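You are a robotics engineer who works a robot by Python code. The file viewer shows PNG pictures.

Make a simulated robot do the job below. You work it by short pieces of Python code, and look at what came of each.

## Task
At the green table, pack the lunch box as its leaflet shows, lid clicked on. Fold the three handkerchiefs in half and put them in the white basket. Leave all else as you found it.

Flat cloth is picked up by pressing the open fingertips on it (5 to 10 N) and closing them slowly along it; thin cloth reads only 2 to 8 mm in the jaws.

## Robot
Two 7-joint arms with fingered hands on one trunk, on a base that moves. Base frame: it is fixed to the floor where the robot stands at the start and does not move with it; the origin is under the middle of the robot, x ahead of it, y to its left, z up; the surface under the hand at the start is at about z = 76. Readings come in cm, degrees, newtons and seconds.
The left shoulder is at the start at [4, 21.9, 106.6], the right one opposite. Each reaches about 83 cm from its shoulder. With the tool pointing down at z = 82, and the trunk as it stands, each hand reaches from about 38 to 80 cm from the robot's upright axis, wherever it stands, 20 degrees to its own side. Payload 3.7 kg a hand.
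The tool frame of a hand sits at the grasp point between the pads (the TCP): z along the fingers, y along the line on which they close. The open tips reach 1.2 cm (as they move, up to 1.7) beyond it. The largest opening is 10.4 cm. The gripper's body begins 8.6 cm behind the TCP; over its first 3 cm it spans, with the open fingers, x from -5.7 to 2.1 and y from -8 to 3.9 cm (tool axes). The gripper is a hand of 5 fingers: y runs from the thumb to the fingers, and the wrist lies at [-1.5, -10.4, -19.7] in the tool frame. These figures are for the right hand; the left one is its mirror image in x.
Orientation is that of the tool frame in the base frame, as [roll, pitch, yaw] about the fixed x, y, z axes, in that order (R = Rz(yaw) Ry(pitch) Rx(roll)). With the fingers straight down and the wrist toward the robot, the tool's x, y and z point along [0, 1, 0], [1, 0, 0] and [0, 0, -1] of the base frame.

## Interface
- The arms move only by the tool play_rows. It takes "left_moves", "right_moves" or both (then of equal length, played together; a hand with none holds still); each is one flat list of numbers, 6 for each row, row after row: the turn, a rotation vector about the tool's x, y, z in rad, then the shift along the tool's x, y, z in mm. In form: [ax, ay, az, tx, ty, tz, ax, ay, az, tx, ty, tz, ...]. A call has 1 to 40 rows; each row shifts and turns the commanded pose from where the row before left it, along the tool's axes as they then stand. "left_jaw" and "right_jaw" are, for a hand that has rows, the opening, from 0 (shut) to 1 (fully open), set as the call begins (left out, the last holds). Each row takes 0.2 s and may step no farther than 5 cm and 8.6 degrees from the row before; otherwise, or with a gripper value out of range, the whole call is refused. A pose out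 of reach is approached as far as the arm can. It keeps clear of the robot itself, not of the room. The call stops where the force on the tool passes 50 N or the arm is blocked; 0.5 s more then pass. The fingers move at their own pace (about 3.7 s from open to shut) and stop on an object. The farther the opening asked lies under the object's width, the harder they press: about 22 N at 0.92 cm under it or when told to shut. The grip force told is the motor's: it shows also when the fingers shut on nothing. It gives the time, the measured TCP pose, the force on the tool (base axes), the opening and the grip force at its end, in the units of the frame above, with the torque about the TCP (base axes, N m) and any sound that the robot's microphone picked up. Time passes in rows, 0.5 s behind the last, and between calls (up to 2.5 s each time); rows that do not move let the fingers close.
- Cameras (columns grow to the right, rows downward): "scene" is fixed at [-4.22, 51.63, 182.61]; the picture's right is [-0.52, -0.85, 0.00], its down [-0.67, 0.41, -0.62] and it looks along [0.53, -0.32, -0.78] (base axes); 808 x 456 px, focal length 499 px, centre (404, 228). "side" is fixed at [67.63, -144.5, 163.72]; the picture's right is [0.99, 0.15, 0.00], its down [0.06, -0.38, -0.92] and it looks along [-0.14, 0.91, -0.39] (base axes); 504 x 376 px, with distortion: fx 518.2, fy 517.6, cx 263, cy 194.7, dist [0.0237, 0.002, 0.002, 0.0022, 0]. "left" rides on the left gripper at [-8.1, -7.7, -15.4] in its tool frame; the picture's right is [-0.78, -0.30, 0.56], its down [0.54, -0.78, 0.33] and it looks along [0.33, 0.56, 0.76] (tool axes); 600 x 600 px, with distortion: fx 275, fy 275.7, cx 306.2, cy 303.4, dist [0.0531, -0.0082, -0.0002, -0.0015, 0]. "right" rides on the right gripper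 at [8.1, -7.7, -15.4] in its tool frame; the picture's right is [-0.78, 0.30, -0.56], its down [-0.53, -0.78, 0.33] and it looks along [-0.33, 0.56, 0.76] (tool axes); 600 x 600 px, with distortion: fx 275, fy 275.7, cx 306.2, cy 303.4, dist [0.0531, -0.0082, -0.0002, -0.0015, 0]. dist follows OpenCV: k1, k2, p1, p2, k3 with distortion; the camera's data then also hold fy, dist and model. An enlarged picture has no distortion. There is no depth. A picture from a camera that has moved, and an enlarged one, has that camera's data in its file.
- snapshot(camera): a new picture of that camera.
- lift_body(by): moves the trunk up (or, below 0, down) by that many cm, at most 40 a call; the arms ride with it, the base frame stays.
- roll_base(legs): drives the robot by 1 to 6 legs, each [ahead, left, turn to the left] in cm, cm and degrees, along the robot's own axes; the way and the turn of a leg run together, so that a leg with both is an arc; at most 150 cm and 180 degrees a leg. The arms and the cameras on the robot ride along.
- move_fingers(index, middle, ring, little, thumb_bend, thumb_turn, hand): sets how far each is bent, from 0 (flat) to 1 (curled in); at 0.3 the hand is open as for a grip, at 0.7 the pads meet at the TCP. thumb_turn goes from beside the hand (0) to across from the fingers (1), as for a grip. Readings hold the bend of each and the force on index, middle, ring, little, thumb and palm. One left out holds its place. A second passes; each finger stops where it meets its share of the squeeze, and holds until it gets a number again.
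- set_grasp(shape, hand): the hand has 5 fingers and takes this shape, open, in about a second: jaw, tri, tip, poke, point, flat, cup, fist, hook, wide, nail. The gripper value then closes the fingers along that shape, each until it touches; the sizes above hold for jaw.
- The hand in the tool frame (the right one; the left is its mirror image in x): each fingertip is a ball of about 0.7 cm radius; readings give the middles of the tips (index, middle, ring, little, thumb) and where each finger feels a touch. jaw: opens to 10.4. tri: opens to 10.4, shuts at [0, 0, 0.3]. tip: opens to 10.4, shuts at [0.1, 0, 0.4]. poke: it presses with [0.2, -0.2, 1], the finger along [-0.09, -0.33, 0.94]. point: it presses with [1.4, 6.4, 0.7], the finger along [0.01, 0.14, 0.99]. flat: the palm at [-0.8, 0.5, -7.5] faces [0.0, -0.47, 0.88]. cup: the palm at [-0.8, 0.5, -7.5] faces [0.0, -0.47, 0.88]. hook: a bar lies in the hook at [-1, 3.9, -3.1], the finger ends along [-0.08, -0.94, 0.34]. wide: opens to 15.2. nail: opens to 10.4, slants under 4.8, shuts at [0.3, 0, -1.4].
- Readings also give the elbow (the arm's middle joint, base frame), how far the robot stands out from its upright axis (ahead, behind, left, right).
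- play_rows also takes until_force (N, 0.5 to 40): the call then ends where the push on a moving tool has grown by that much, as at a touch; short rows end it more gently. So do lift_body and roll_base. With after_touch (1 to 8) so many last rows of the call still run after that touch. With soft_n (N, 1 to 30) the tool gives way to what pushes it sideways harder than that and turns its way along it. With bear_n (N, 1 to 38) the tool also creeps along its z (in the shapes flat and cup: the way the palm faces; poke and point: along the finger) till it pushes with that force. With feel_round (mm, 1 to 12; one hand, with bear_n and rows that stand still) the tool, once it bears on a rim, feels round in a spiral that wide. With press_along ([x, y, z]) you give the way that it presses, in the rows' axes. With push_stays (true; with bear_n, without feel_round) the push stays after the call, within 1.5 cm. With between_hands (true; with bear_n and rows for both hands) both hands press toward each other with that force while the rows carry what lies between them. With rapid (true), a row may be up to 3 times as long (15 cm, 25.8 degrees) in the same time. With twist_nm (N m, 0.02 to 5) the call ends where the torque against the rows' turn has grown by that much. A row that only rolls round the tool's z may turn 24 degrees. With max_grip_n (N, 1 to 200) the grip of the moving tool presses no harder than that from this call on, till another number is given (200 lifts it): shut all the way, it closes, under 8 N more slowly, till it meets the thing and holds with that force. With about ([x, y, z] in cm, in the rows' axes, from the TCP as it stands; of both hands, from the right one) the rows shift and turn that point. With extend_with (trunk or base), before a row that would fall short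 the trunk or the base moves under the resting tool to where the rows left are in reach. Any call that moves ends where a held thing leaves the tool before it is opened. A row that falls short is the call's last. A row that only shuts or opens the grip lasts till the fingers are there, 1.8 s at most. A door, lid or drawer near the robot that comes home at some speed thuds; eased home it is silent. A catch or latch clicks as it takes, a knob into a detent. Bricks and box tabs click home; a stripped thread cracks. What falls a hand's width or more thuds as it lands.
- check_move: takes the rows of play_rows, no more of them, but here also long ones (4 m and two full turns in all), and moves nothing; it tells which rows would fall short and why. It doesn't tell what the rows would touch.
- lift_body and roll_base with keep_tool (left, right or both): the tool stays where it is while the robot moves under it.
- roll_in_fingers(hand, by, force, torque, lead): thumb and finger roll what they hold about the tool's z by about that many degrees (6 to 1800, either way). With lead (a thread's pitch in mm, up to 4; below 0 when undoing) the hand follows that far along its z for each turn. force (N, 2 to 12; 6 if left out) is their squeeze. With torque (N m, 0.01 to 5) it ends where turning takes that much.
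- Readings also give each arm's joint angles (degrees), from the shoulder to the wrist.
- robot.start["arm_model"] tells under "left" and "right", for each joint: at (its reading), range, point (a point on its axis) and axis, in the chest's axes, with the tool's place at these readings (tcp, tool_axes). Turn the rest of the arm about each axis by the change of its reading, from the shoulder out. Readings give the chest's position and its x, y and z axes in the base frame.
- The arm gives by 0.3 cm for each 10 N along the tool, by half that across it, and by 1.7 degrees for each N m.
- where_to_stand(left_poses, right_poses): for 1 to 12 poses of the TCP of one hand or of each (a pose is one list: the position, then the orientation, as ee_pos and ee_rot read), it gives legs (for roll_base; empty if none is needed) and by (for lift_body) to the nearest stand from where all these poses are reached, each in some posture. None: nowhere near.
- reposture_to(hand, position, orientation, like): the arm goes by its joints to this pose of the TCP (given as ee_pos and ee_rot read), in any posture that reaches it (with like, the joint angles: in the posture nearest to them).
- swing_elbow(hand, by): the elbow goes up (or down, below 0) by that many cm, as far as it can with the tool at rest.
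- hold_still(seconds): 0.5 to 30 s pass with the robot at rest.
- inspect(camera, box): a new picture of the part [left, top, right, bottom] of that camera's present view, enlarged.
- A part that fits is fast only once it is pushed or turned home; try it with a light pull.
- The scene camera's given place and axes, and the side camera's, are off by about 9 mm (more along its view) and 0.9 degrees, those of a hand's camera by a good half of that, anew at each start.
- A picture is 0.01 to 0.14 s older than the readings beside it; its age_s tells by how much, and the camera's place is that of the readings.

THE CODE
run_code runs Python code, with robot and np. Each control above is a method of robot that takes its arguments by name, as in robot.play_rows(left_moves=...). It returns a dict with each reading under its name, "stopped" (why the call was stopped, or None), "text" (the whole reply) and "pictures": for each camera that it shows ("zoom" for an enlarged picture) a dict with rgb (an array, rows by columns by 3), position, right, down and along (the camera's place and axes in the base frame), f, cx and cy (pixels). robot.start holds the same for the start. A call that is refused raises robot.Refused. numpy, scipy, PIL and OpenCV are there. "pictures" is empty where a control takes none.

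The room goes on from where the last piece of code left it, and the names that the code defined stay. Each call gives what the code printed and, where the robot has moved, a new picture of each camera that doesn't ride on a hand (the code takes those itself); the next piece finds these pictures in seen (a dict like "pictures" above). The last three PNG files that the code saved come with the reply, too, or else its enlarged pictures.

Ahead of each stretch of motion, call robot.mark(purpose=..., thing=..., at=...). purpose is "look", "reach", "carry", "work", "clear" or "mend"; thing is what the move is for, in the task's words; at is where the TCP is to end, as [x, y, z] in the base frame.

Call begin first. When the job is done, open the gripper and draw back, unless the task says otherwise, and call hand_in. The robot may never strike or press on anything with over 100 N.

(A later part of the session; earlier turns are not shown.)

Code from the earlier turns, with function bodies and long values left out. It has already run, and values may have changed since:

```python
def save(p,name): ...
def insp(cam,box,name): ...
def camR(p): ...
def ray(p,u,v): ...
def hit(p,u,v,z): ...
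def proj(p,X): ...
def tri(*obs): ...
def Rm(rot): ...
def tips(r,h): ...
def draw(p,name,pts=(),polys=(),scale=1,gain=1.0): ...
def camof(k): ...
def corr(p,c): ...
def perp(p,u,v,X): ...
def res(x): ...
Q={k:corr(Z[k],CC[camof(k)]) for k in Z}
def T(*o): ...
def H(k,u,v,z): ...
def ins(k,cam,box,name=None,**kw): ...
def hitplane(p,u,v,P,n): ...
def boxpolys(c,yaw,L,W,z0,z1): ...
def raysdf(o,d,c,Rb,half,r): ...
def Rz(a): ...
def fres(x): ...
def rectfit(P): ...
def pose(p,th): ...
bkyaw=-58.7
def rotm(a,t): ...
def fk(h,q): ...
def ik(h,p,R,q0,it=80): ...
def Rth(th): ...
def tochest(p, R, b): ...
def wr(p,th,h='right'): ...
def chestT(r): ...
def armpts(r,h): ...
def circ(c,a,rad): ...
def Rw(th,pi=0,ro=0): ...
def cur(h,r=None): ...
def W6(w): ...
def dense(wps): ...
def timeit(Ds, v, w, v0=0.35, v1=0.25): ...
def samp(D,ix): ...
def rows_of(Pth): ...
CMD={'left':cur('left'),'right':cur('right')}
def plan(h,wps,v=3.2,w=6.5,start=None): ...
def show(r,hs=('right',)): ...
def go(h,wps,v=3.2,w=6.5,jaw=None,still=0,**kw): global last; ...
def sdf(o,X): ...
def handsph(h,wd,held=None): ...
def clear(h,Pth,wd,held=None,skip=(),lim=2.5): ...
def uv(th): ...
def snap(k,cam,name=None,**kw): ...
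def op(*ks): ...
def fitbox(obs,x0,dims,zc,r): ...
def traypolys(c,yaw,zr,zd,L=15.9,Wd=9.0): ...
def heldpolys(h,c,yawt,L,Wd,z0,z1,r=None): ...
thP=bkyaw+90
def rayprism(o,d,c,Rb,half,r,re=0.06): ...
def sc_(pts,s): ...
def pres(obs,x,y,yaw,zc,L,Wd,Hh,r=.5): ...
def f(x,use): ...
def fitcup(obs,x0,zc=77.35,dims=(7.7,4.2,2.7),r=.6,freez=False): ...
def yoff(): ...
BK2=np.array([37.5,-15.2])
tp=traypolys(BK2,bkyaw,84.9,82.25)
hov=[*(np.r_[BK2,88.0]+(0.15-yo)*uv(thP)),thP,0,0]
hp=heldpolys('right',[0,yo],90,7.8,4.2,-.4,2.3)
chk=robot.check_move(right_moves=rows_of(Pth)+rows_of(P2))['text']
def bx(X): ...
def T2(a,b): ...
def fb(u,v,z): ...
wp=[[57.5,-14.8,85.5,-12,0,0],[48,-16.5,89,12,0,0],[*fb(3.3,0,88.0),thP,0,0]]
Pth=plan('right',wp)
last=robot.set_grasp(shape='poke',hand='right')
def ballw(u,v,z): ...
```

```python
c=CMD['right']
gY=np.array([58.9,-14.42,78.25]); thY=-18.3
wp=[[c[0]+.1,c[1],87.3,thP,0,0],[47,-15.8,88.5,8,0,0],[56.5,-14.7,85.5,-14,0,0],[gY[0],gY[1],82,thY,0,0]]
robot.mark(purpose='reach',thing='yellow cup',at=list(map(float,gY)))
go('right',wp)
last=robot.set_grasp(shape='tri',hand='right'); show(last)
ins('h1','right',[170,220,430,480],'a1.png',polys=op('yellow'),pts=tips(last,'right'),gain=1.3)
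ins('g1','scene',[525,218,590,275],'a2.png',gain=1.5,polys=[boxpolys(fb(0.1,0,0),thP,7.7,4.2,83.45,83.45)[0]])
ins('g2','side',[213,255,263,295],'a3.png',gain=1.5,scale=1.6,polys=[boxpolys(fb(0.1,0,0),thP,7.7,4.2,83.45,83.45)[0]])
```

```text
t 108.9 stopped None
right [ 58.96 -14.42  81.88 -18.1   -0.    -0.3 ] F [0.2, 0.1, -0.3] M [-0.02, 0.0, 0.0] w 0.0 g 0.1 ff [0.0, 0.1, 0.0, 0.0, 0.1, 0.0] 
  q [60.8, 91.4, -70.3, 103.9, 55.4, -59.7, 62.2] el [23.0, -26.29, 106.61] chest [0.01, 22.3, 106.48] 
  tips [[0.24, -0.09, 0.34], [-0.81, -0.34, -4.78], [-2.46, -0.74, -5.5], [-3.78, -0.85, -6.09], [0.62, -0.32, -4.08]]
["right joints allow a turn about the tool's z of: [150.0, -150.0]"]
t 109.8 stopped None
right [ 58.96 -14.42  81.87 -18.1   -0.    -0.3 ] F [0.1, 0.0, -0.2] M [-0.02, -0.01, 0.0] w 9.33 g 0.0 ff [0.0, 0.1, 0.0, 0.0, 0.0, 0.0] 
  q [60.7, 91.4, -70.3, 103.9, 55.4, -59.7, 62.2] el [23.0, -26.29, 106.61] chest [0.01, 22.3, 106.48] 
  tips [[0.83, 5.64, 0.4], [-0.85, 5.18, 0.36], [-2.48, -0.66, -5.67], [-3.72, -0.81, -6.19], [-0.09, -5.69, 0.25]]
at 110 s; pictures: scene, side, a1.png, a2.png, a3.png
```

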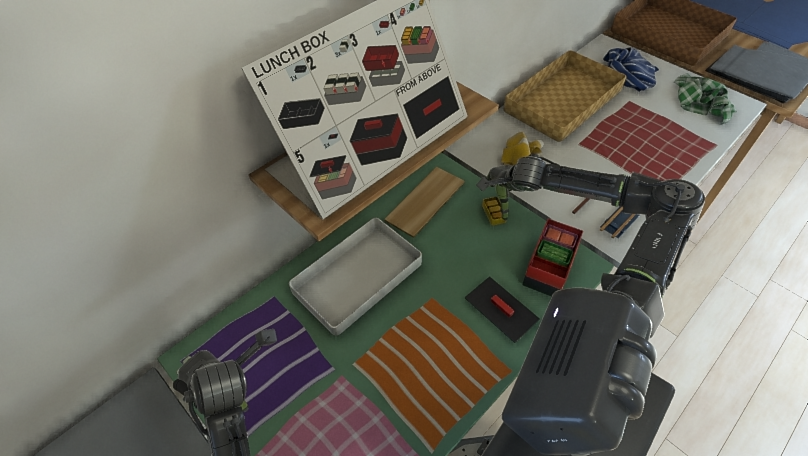

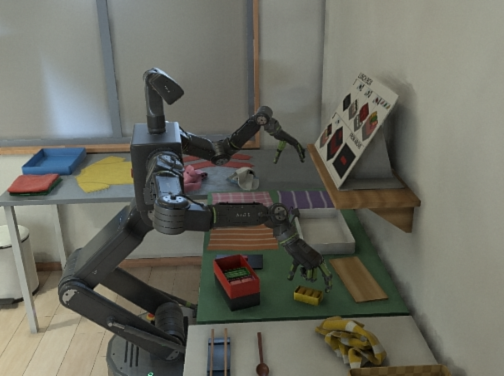

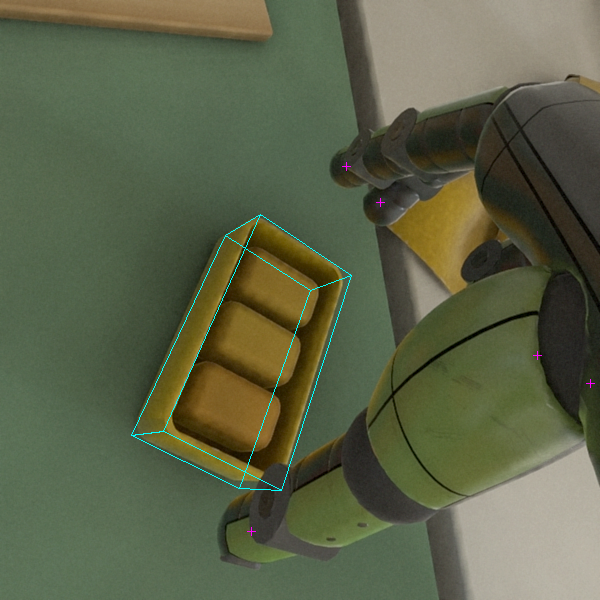

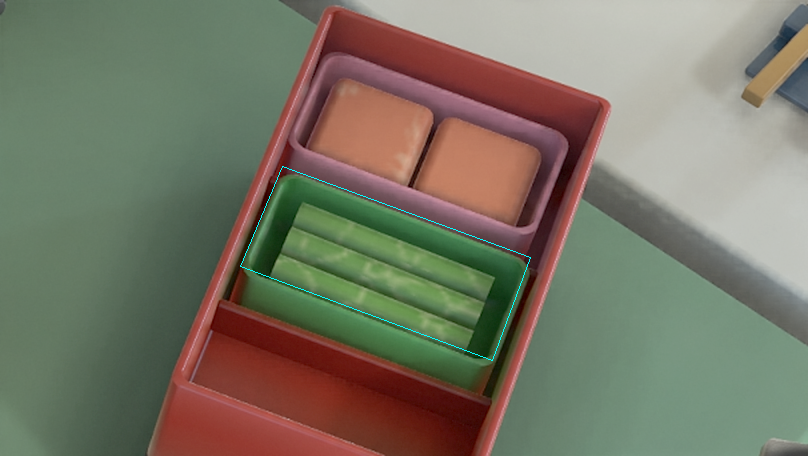

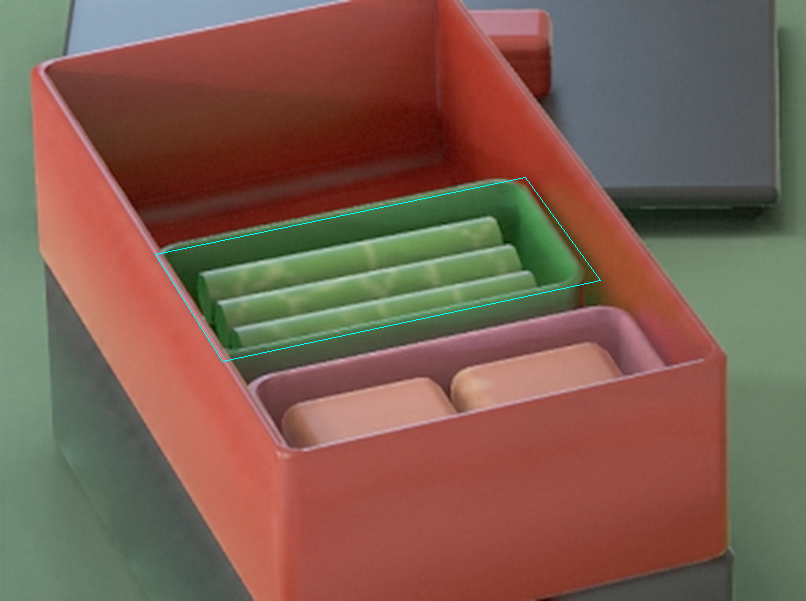

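```python
gY=np.array([58.93,-14.47,78.3])
go('right',[[*gY,thY,0,0]],v=1,w=3,jaw=0.97)
go('right',[],jaw=0.62,still=6,max_grip_n=4)
yo=yoff(); print(yo)
assert 7<last['right_width']<8
hov=[*fb(-5.35,0.12-yo,88.0),thP,0,0]
wp=[[gY[0]-.2,gY[1],82,thY,0,0],[53,-13,87.8,-6,0,0],[42,-11,89.3,20,0,0],hov]
Pth=plan('right',wp,v=2.8,w=6); clear('right',Pth,7.7,held=(2.1,3.85,-.4,2.3),skip=('yellow',))
chk=robot.check_move(right_moves=rows_of(Pth))['text']; print(chk); assert chk.startswith('every row')
robot.mark(purpose='carry',thing='yellow cup into the red tray',at=[float(hov[0]),float(hov[1]),86.2])
go('right',wp,v=2.8,w=6)
hp=heldpolys('right',[0,yo],90,7.8,4.2,-.4,2.3)
ins('h1','right',[170,220,450,500],'a1.png',polys=tp+hp,gain=1.5,scale=1.4)
ins('s1','scene',[515,215,605,295],'a2.png',polys=tp+hp,gain=1.5)
ins('s2','side',[200,240,280,305],'a3.png',polys=tp+hp,gain=1.5,scale=1.6)
```

```text
t 111.7 stopped None
right [ 59.01 -14.42  78.22 -18.1   -0.    -0.3 ] F [-0.1, -0.2, -0.1] M [0.02, -0.02, 0.02] w 9.77 g 0.1 ff [0.0, 0.1, 0.1, 0.1, 0.0, 0.0] 
  q [57.2, 89.8, -72.9, 102.3, 51.5, -54.9, 66.3] el [23.69, -26.01, 105.9] chest [0.02, 22.3, 106.48] 
  tips [[0.84, 5.73, 0.3], [-0.9, 5.78, 0.33], [-2.48, -0.66, -5.67], [-3.59, -0.81, -6.09], [0.06, -5.8, 0.2]]
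["right joints allow a turn about the tool's z of: [160.0, -140.0]"]
t 112.8 stopped stopped in row 3 (right hand): the held thing left the tool; the commanded pose is now the measured one
right [ 59.01 -14.41  78.23 -18.1   -0.    -0.3 ] F [-0.1, -0.1, 0.0] M [0.01, -0.02, 0.02] w 8.18 g 3.8 ff [0.6, 0.1, 0.0, 0.0, 0.7, 0.0] 
  q [57.2, 89.8, -72.9, 102.4, 51.4, -54.9, 66.3] el [23.69, -26.01, 105.9] chest [0.02, 22.3, 106.48] 
  tips [[0.88, 4.33, 0.31], [-0.89, 4.43, 0.39], [-2.48, -0.77, -5.99], [-3.65, -0.85, -6.61], [-0.04, -4.84, 0.36]]
["right joints allow a turn about the tool's z of: [160.0, -140.0]", 'stopped in row 3 (right hand): the held thing left the tool; the commanded pose is now the measured one']
-0.22999999999999998
Traceback (most recent call last):
  File "code57", line 5, in <module>
    assert 7<last['right_width']<8
           ^^^^^^^^^^^^^^^^^^^^^^^
AssertionError
at 113 s; pictures: scene, side
```

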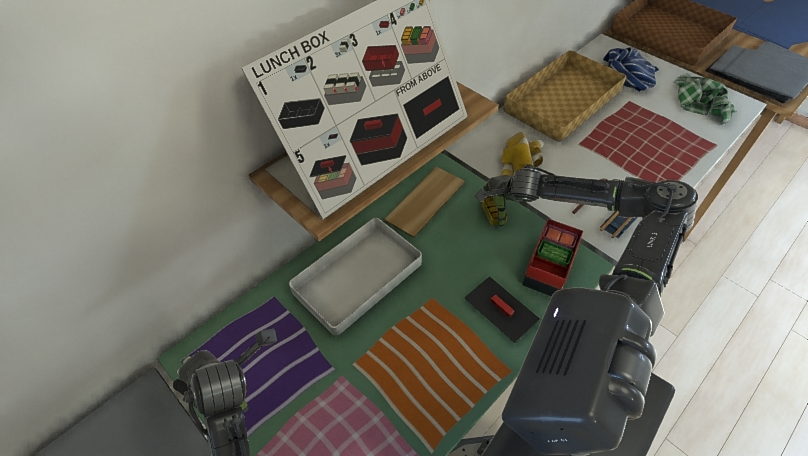

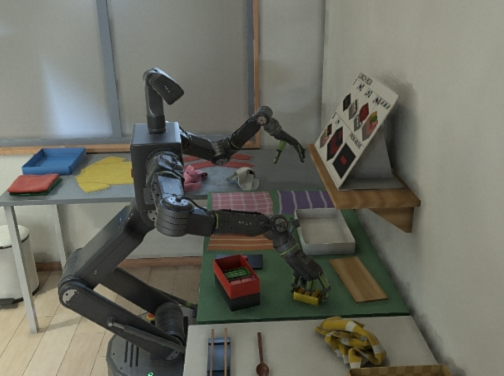

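```python
ins('h1','right',[190,230,430,470],'a1.png',pts=tips(last,'right'),gain=1.3,scale=1.4)
ins('s2','side',[275,260,345,315],'a2.png',gain=1.4,scale=1.5)
```

```text
at 113 s; pictures: a1.png, a2.png
```

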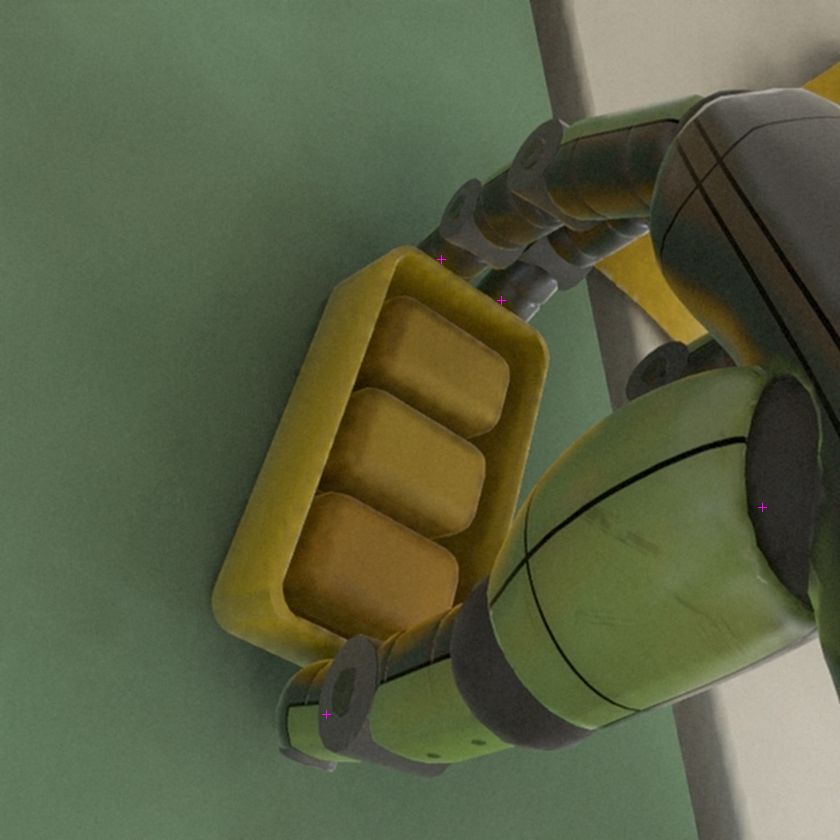

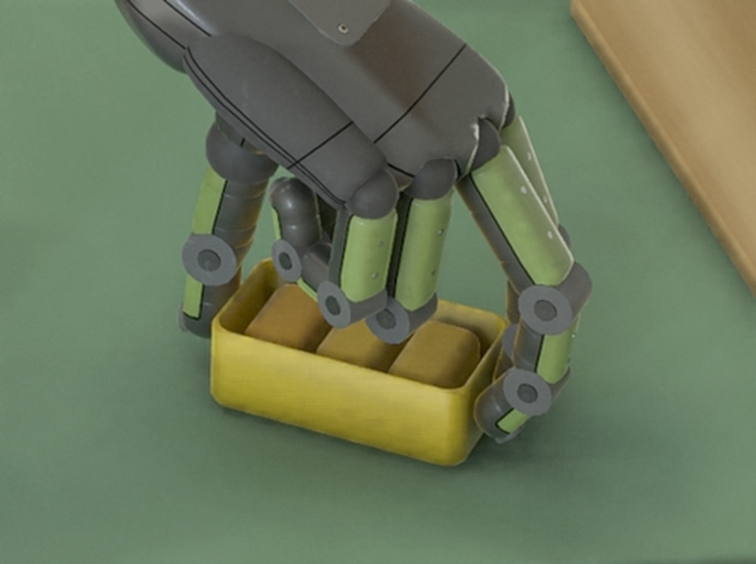

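```python
go('right',[],jaw=0.62,still=4,max_grip_n=4)
yo=yoff(); print(yo)
assert 7<last['right_width']<8.3 and last['right_finger forces'][4]>2.5
hov=[*fb(-5.35,0.12-yo,88.0),thP,0,0]
wp=[[gY[0]-.2,gY[1],82,thY,0,0],[53,-13,87.8,-6,0,0],[42,-11,89.3,20,0,0],hov]
Pth=plan('right',wp,v=2.8,w=6); clear('right',Pth,7.7,held=(2.1,3.85,-.4,2.3),skip=('yellow',))
chk=robot.check_move(right_moves=rows_of(Pth))['text']; print(chk); assert chk.startswith('every row')
robot.mark(purpose='carry',thing='yellow cup into the red tray',at=[float(hov[0]),float(hov[1]),86.2])
go('right',wp,v=2.8,w=6)
yo=yoff(); hp=heldpolys('right',[0,yo],90,7.8,4.2,-.4,2.3)
ins('h1','right',[170,220,450,500],'a1.png',polys=tp+hp,gain=1.5,scale=1.4)
ins('s1','scene',[515,215,605,295],'a2.png',polys=tp+hp,gain=1.5)
ins('s2','side',[200,240,280,305],'a3.png',polys=tp+hp,gain=1.5,scale=1.6)
```

```text
t 113.8 stopped None
right [ 59.   -14.43  78.23 -18.1   -0.    -0.3 ] F [0.0, 0.0, 0.2] M [0.0, 0.01, 0.01] w 7.78 g 4.2 ff [2.2, 0.8, 0.0, 0.0, 3.1, 0.1] 
  q [57.2, 89.9, -72.9, 102.4, 51.4, -54.9, 66.3] el [23.71, -26.0, 106.01] chest [0.02, 22.3, 106.48] 
  tips [[0.91, 4.1, 0.42], [-0.88, 4.18, 0.37], [-2.45, -0.64, -6.11], [-3.59, -0.61, -6.8], [-0.02, -4.87, 0.41]]
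["right joints allow a turn about the tool's z of: [160.0, -140.0]"]
-0.3650000000000002
14 rows {'table': (-0.08, 'sph19', 'row0.0'), 'black': (0.8, 'sph13', 'row14.8')}
every row is in reach
right fingertips at the last pose, as now bent (base frame): [[38.1, -7.5, 87.5], [39.2, -8.9, 87.5], [35.9, -12.8, 94.1], [36.4, -13.7, 94.7], [31.0, -12.8, 87.5]]
t 117.2 stopped None
right [ 35.05 -10.31  88.05  31.4   -0.     0.1 ] F [0.1, 0.1, -0.4] M [-0.02, 0.01, 0.0] w 7.47 g 3.3 ff [2.4, 0.9, 0.0, 0.1, 3.5, 0.0] 
  q [74.8, 136.6, -81.6, 138.1, 104.2, -44.2, -13.9] el [-0.7, -25.8, 112.5] chest [-0.08, 22.32, 106.53] 
  tips [[0.82, 4.13, 0.42], [-0.88, 4.18, 0.37], [-2.45, -0.64, -6.11], [-3.59, -0.61, -6.8], [-0.02, -4.74, 0.26]]
["right joints allow a turn about the tool's z of: [10.0, -140.0]"]
at 117 s; pictures: scene, side, a1.png, a2.png, a3.png
```

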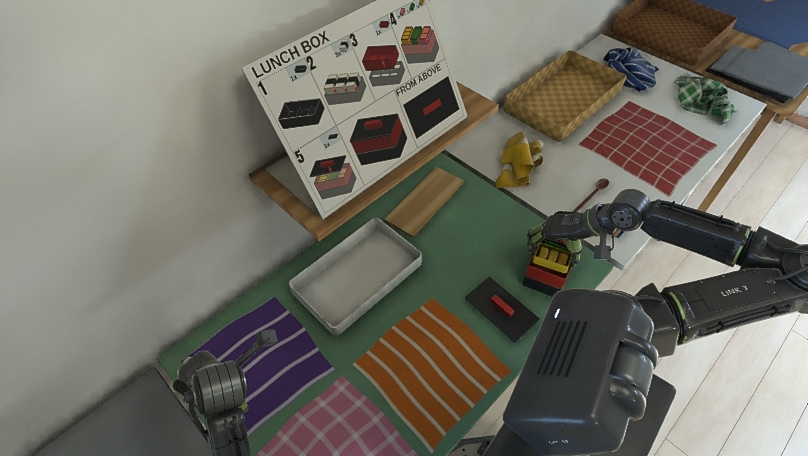

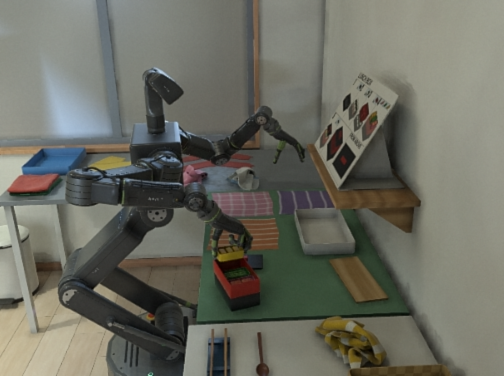

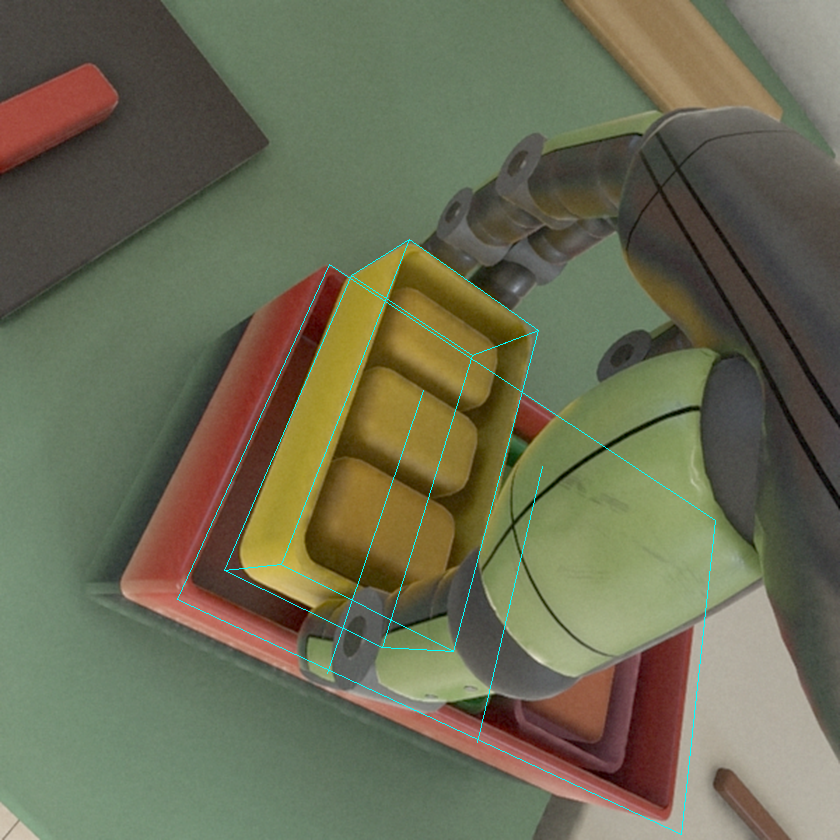

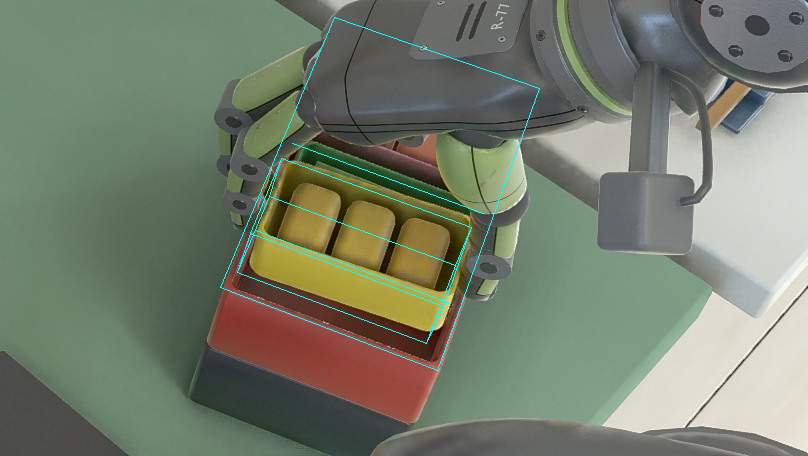

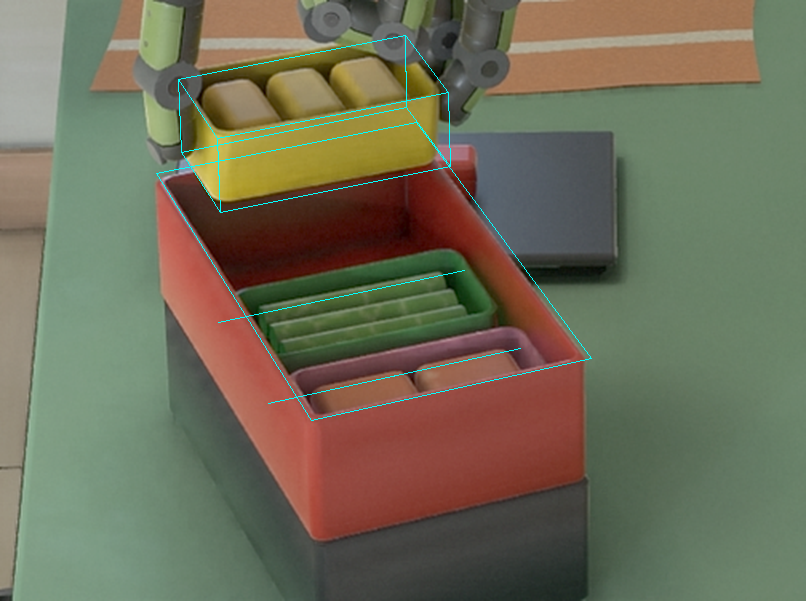

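```python
p=CMD['right'][:3]
r=go('right',[[p[0],p[1],86.1,thP,0,0]],v=0.5,until_force=1.8)
ins('h1','right',[170,220,450,500],'a1.png',gain=1.5)
if last['right_ee_pos'][2]<86.4:
    c=CMD['right']; robot.mark(purpose='clear',thing='yellow cup',at=[float(c[0]),float(c[1]),88.0])
    go('right',[],jaw=0.9,still=3)
ins('g1','scene',[520,225,595,285],'a2.png',gain=1.5,polys=[boxpolys(fb(-5.2,0,0),thP,7.7,4.2,83.45,83.45)[0]])
ins('g2','side',[208,250,263,295],'a3.png',gain=1.5,scale=1.6,polys=[boxpolys(fb(-5.2,0,0),thP,7.7,4.2,83.45,83.45)[0]])
```

```text
t 119.4 stopped None
right [ 35.11 -10.36  86.09  31.4   -0.     0.2 ] F [-0.1, -0.4, 0.3] M [0.05, -0.02, 0.02] w 7.44 g 4.0 ff [2.1, 1.0, 0.0, 0.0, 3.6, 0.1] 
  q [74.2, 135.7, -86.1, 138.0, 100.8, -40.5, -13.8] el [-0.2, -26.02, 112.51] chest [-0.09, 22.31, 106.53] 
  tips [[0.91, 4.07, 0.41], [-0.88, 4.18, 0.37], [-2.45, -0.64, -6.11], [-3.59, -0.61, -6.8], [-0.02, -4.74, 0.26]]
["right joints allow a turn about the tool's z of: [10.0, -150.0]"]
t 120.9 stopped None
right [ 35.11 -10.35  86.08  31.4   -0.     0.1 ] F [0.1, 0.0, -0.1] M [0.0, 0.01, 0.02] w 9.21 g 0.1 ff [0.1, 0.1, 0.1, 0.1, 0.0, 0.0] 
  q [74.2, 135.6, -86.1, 138.0, 100.7, -40.5, -13.7] el [-0.2, -26.02, 112.51] chest [-0.09, 22.32, 106.53] 
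  tips [[0.95, 5.26, 0.45], [-0.82, 5.42, 0.41], [-2.4, -0.79, -5.61], [-3.63, -0.77, -6.15], [0.0, -5.45, 0.33]]
["right joints allow a turn about the tool's z of: [10.0, -150.0]"]
at 121 s; pictures: scene, side, a1.png, a2.png, a3.png
```

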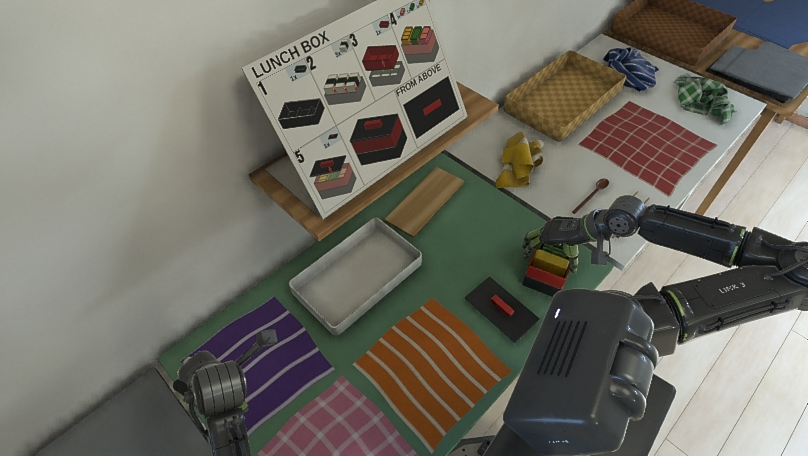

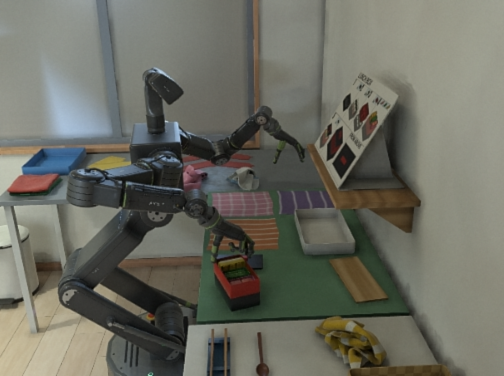

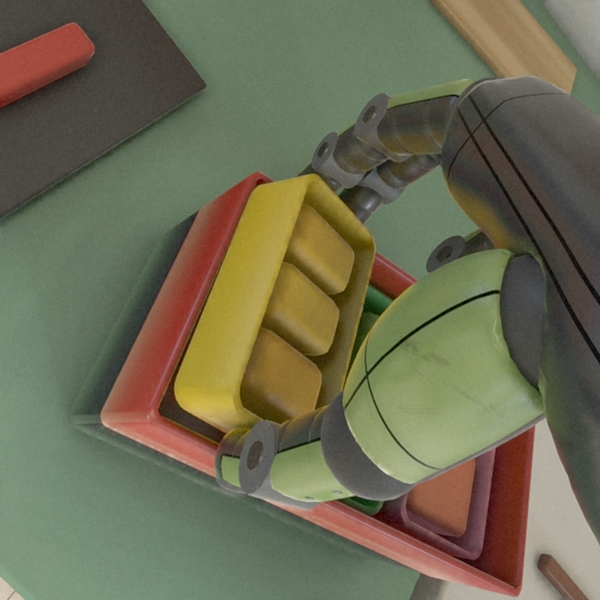

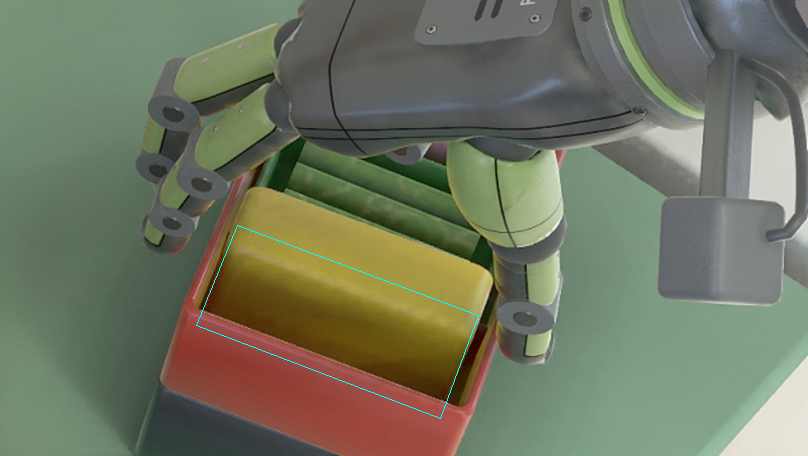

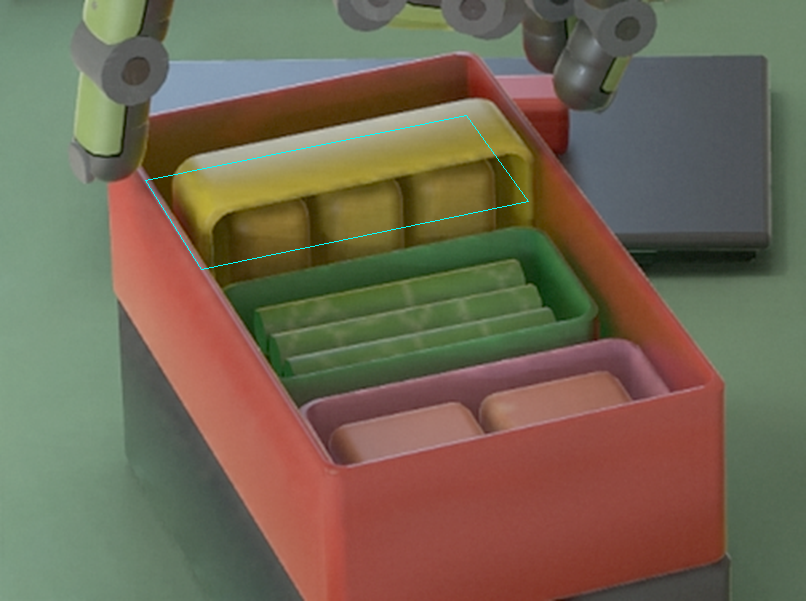

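```python
ins('g1','scene',[525,235,590,290],'a1.png',gain=1.5,scale=1.5)
ins('g2','side',[210,252,255,286],'a2.png',gain=1.5,scale=2)
ins('g3','right',[190,270,390,470],'a3.png',gain=1.5,scale=1.4)
```

```text
at 121 s; pictures: a1.png, a2.png, a3.png
```

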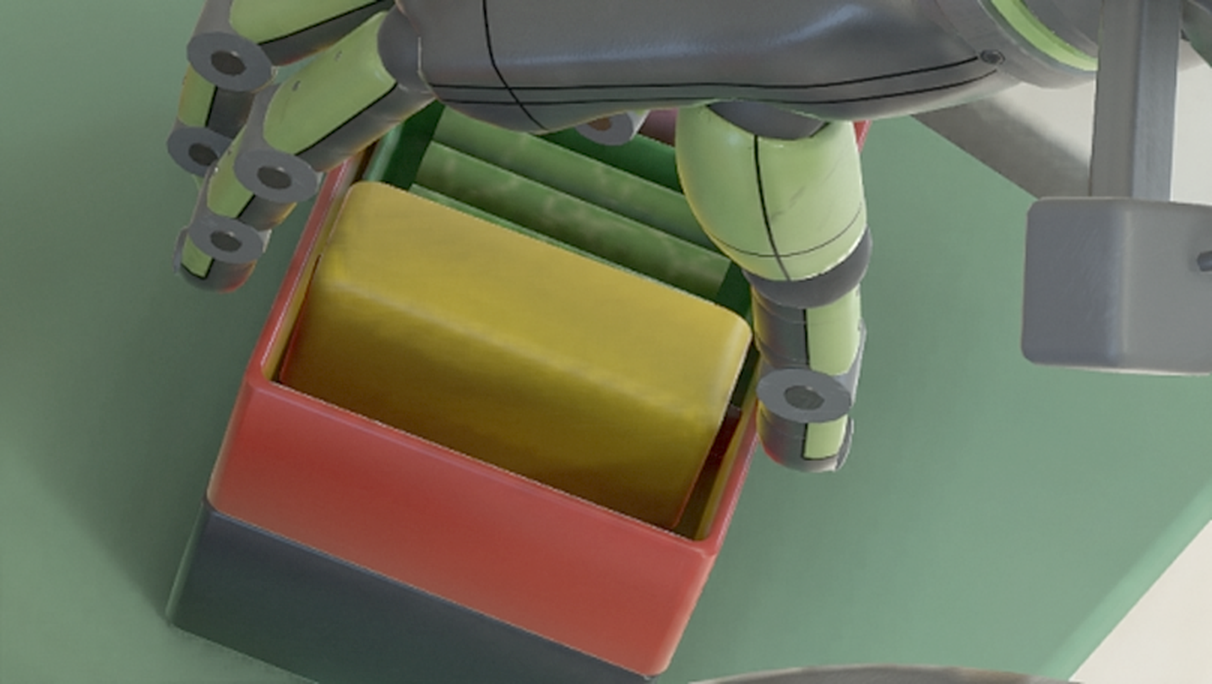

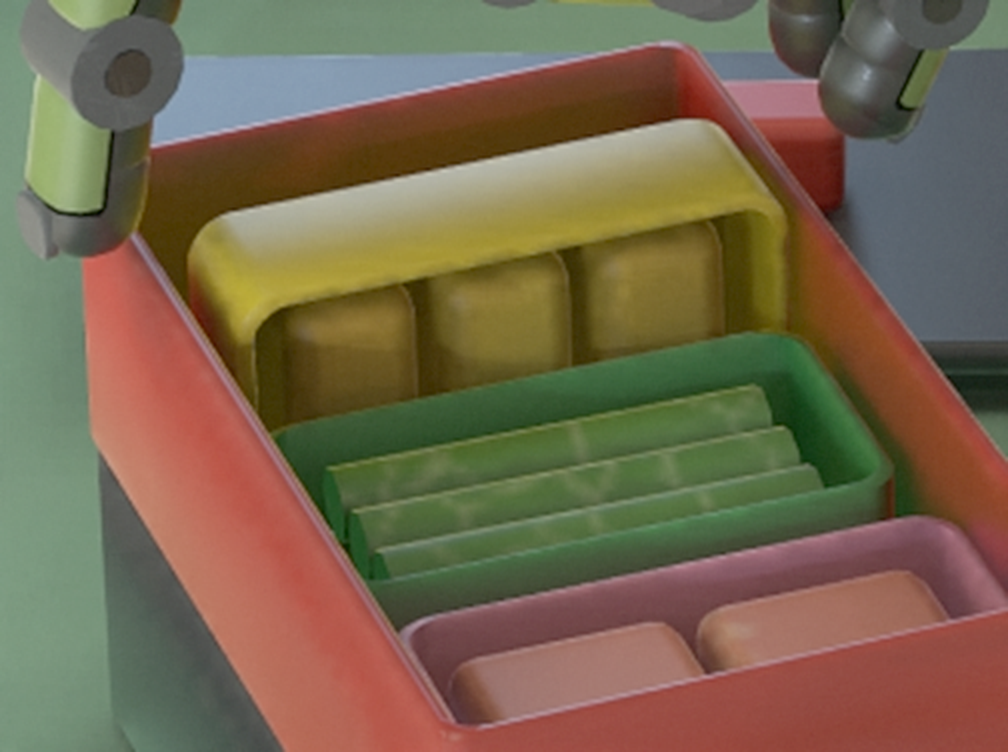

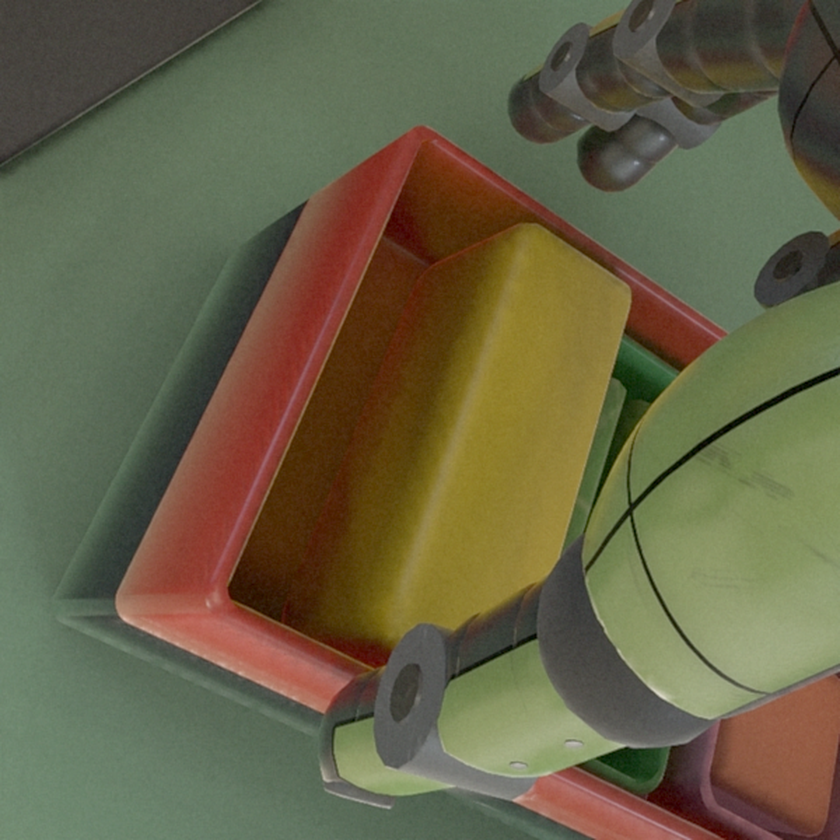

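```python
def T3(*o):
    sc={'g1':1.5,'g2':2,'g3':1.4}
    X,e=tri(*[(Q[k],*sc_([(u,v)],sc[k])[0]) for k,u,v in o]); return bx(X),e.max().round(2)
print('rim far',T3(('g1',372,181),('g2',757,197),('g3',630,290)))
print('rim near',T3(('g1',738,310),('g2',288,301)))
print('bottom far',T3(('g1',333,283),('g2',700,120),('g3',527,232)))
print('bottom near',T3(('g1',695,420),('g2',228,215)))
print('red LF',T3(('g1',247,383),('g2',684,43),('g3',422,128)))
for p in [(421,275),(285,610)]: print('foot',bx(hit(Q['g3'],*sc_([p],1.4)[0],80.9)))
for p in [(390,208),(230,595)]: print('inner rim',bx(hit(Q['g3'],*sc_([p],1.4)[0],84.9)))
for p in [(272,381),(695,541)]: print('inner rim sc',bx(hit(Q['g1'],*sc_([p],1.5)[0],84.86)))
for p in [(510,275),(395,600),(630,320),(565,550)]: print('top',bx(hit(Q['g3'],*sc_([p],1.4)[0],84.9)))
```

```text
rim far (array([-2.86,  3.62, 85.22]), np.float64(0.21))
rim near (array([-2.5 , -3.36, 85.19]), np.float64(0.09))
bottom far (array([-5.29,  3.58, 85.07]), np.float64(0.12))
bottom near (array([-5.19, -3.34, 85.06]), np.float64(0.07))
red LF (array([-7.91,  4.31, 84.78]), np.float64(0.13))
foot [-5.26  4.01 80.9 ]
foot [-5.29 -3.12 80.9 ]
inner rim [-7.92  2.63 84.9 ]
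inner rim [-7.81 -4.03 84.9 ]
inner rim sc [-7.69  3.88 84.86]
inner rim sc [-7.66 -4.14 84.86]
top [-5.32  2.82 84.9 ]
top [-5.34 -3.08 84.9 ]
top [-2.58  3.44 84.9 ]
top [-2.61 -1.1  84.9 ]
at 121 s; pictures: none, as the robot has not moved
```

```python
thQ=bkyaw+180; c=CMD['right']
pre=[*fb(-3.95,0.1,87.0),thQ,0,0]
wp=[[c[0]+.2,c[1]-.1,87.8,thP+6,0,0],[*fb(-4.3,0.6,88.5),80,0,0],pre]
Pth=plan('right',wp); chk=robot.check_move(right_moves=rows_of(Pth))['text']; print(chk); assert chk.startswith('every row')
robot.mark(purpose='mend',thing='yellow cup lying on its side in the bay',at=[float(x) for x in fb(-3.95,0.1,84.8)])
go('right',[wp[0]],v=2)
go('right',wp[1:],jaw=0.37)
yp=boxpolys(fb(-3.95,.1,0),thP,7.7,2.7,80.75,85.05)
ins('g1','scene',[515,215,605,295],'a1.png',gain=1.5,pts=tips(last,'right')[[0,1,4]],polys=yp[1:2])
ins('g2','side',[200,235,275,295],'a2.png',gain=1.5,scale=1.6,pts=tips(last,'right')[[0,1,4]],polys=yp[1:2])
ins('g3','right',[190,250,410,470],'a3.png',gain=1.5,scale=1.4,pts=tips(last,'right')[[0,1,4]],polys=yp[1:2]+tp[:1])
```

```text
every row is in reach
right fingertips at the last pose, as now bent (base frame): [[32.0, -7.7, 86.5], [33.5, -6.7, 86.5], [38.0, -11.0, 92.5], [39.0, -10.5, 93.1], [38.4, -16.4, 86.6]]
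t 121.9 stopped None
right [ 35.3  -10.45  87.74  37.3   -0.     0.1 ] F [0.0, 0.0, -0.1] M [-0.01, -0.01, -0.01] w 9.21 g 0.1 ff [0.0, 0.1, 0.0, 0.0, 0.0, 0.0] 
  q [76.4, 134.8, -82.8, 135.3, 108.8, -46.5, -23.0] el [0.11, -26.19, 111.7] chest [-0.09, 22.31, 106.53] 
  tips [[0.95, 5.26, 0.45], [-0.82, 5.42, 0.41], [-2.55, -0.65, -5.63], [-3.63, -0.77, -6.15], [0.0, -5.45, 0.33]]
["right joints allow a turn about the tool's z of: [20.0, -130.0]"]
t 125.9 stopped None
right [ 35.51 -11.76  86.88 121.3    0.2   -0.2 ] F [0.0, 0.0, -0.1] M [0.0, 0.0, 0.0] w 3.97 g 0.0 ff [0.0, 0.0, 0.0, 0.1, 0.1, 0.1] 
  q [84.8, 108.1, -86.1, 109.2, 127.8, -94.9, -99.3] el [14.0, -28.5, 107.39] chest [-0.05, 22.31, 106.49] 
  tips [[0.89, 2.62, 0.39], [-0.8, 2.68, 0.45], [-2.45, -0.61, -5.41], [-3.63, -0.77, -6.15], [0.02, -2.7, 0.3]]
["right joints allow a turn about the tool's z of: [110.0, -50.0]"]
at 126 s; pictures: scene, side, a1.png, a2.png, a3.png
```

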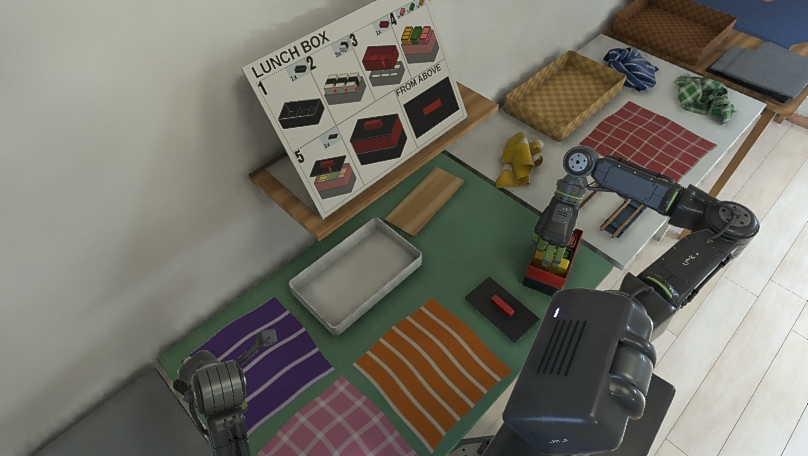

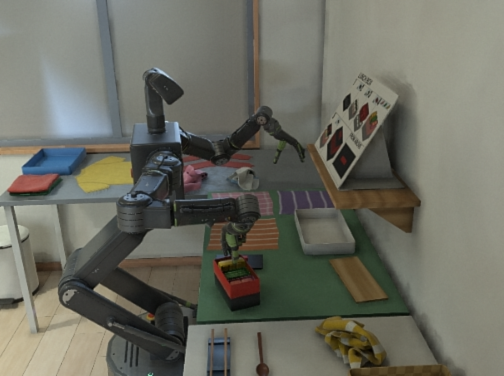

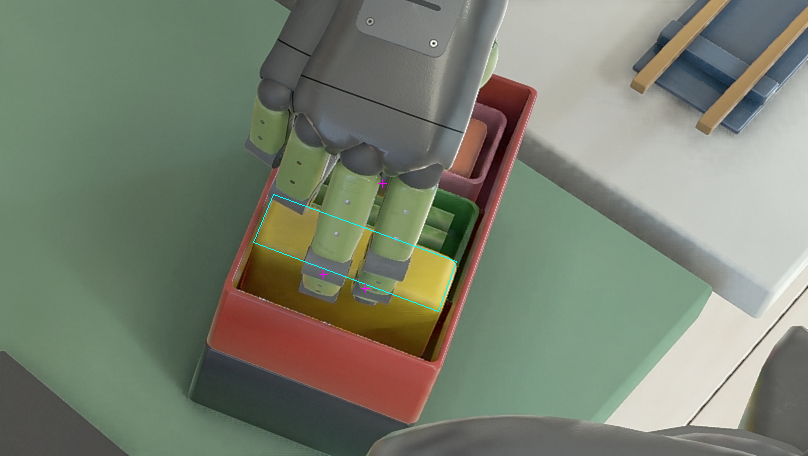

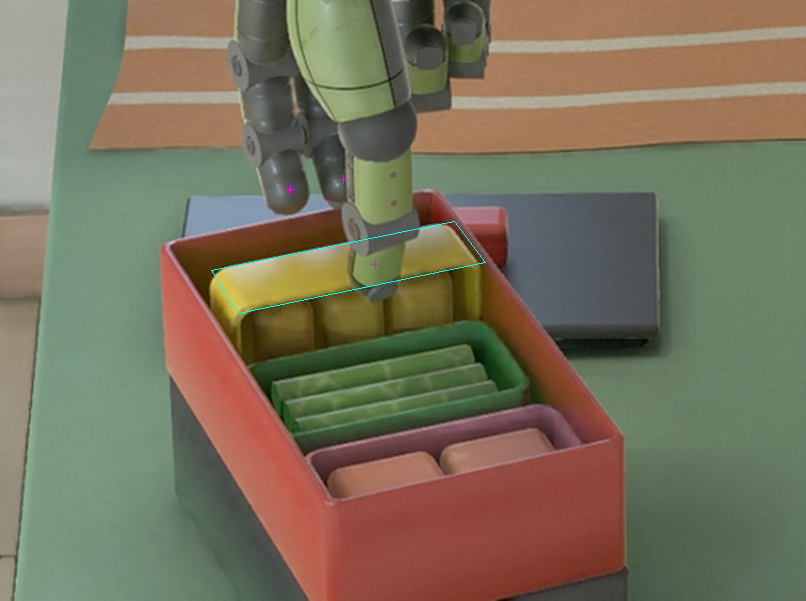

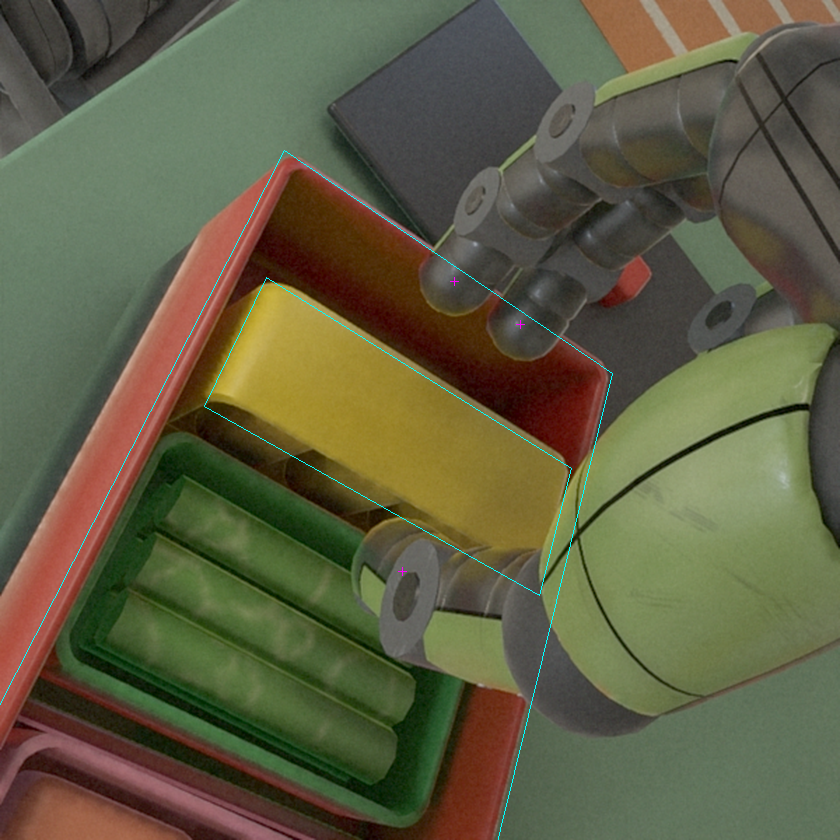

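```python
r=go('right',[[*fb(-3.8,0.1,84.85),thQ,0,0]],v=0.6,until_force=2.0)
if last['right_ee_pos'][2]<85.0:
    go('right',[],jaw=0.12,still=6,max_grip_n=4)
ins('g2','side',[200,240,275,300],'a2.png',gain=1.5,scale=1.6)
ins('g3','right',[190,250,410,470],'a3.png',gain=1.5,scale=1.4,pts=tips(last,'right')[[0,1,4]],polys=yp[1:2])
```

```text
t 127.8 stopped stopped in row 6 (right hand): the force on the tool changed by as much as was asked; the commanded pose now lies on the row's line, as far along as the tool got
right [ 35.58 -11.87  85.02 121.2    0.2   -0.2 ] F [0.1, -0.2, -0.3] M [0.03, 0.02, -0.01] w 3.94 g 0.0 ff [0.0, 0.0, 0.1, 0.0, 0.1, 0.0] 
  q [83.5, 107.9, -88.6, 108.8, 126.9, -92.0, -101.7] el [14.2, -28.51, 107.5] chest [-0.04, 22.31, 106.49] 
  tips [[0.89, 2.62, 0.39], [-0.8, 2.68, 0.45], [-2.45, -0.61, -5.41], [-3.63, -0.77, -6.15], [0.02, -2.7, 0.3]]
["right joints allow a turn about the tool's z of: [100.0, -60.0]", "stopped in row 6 (right hand): the force on the tool changed by as much as was asked; the commanded pose now lies on the row's line, as far along as the tool got"]
at 128 s; pictures: scene, side, a2.png, a3.png
```

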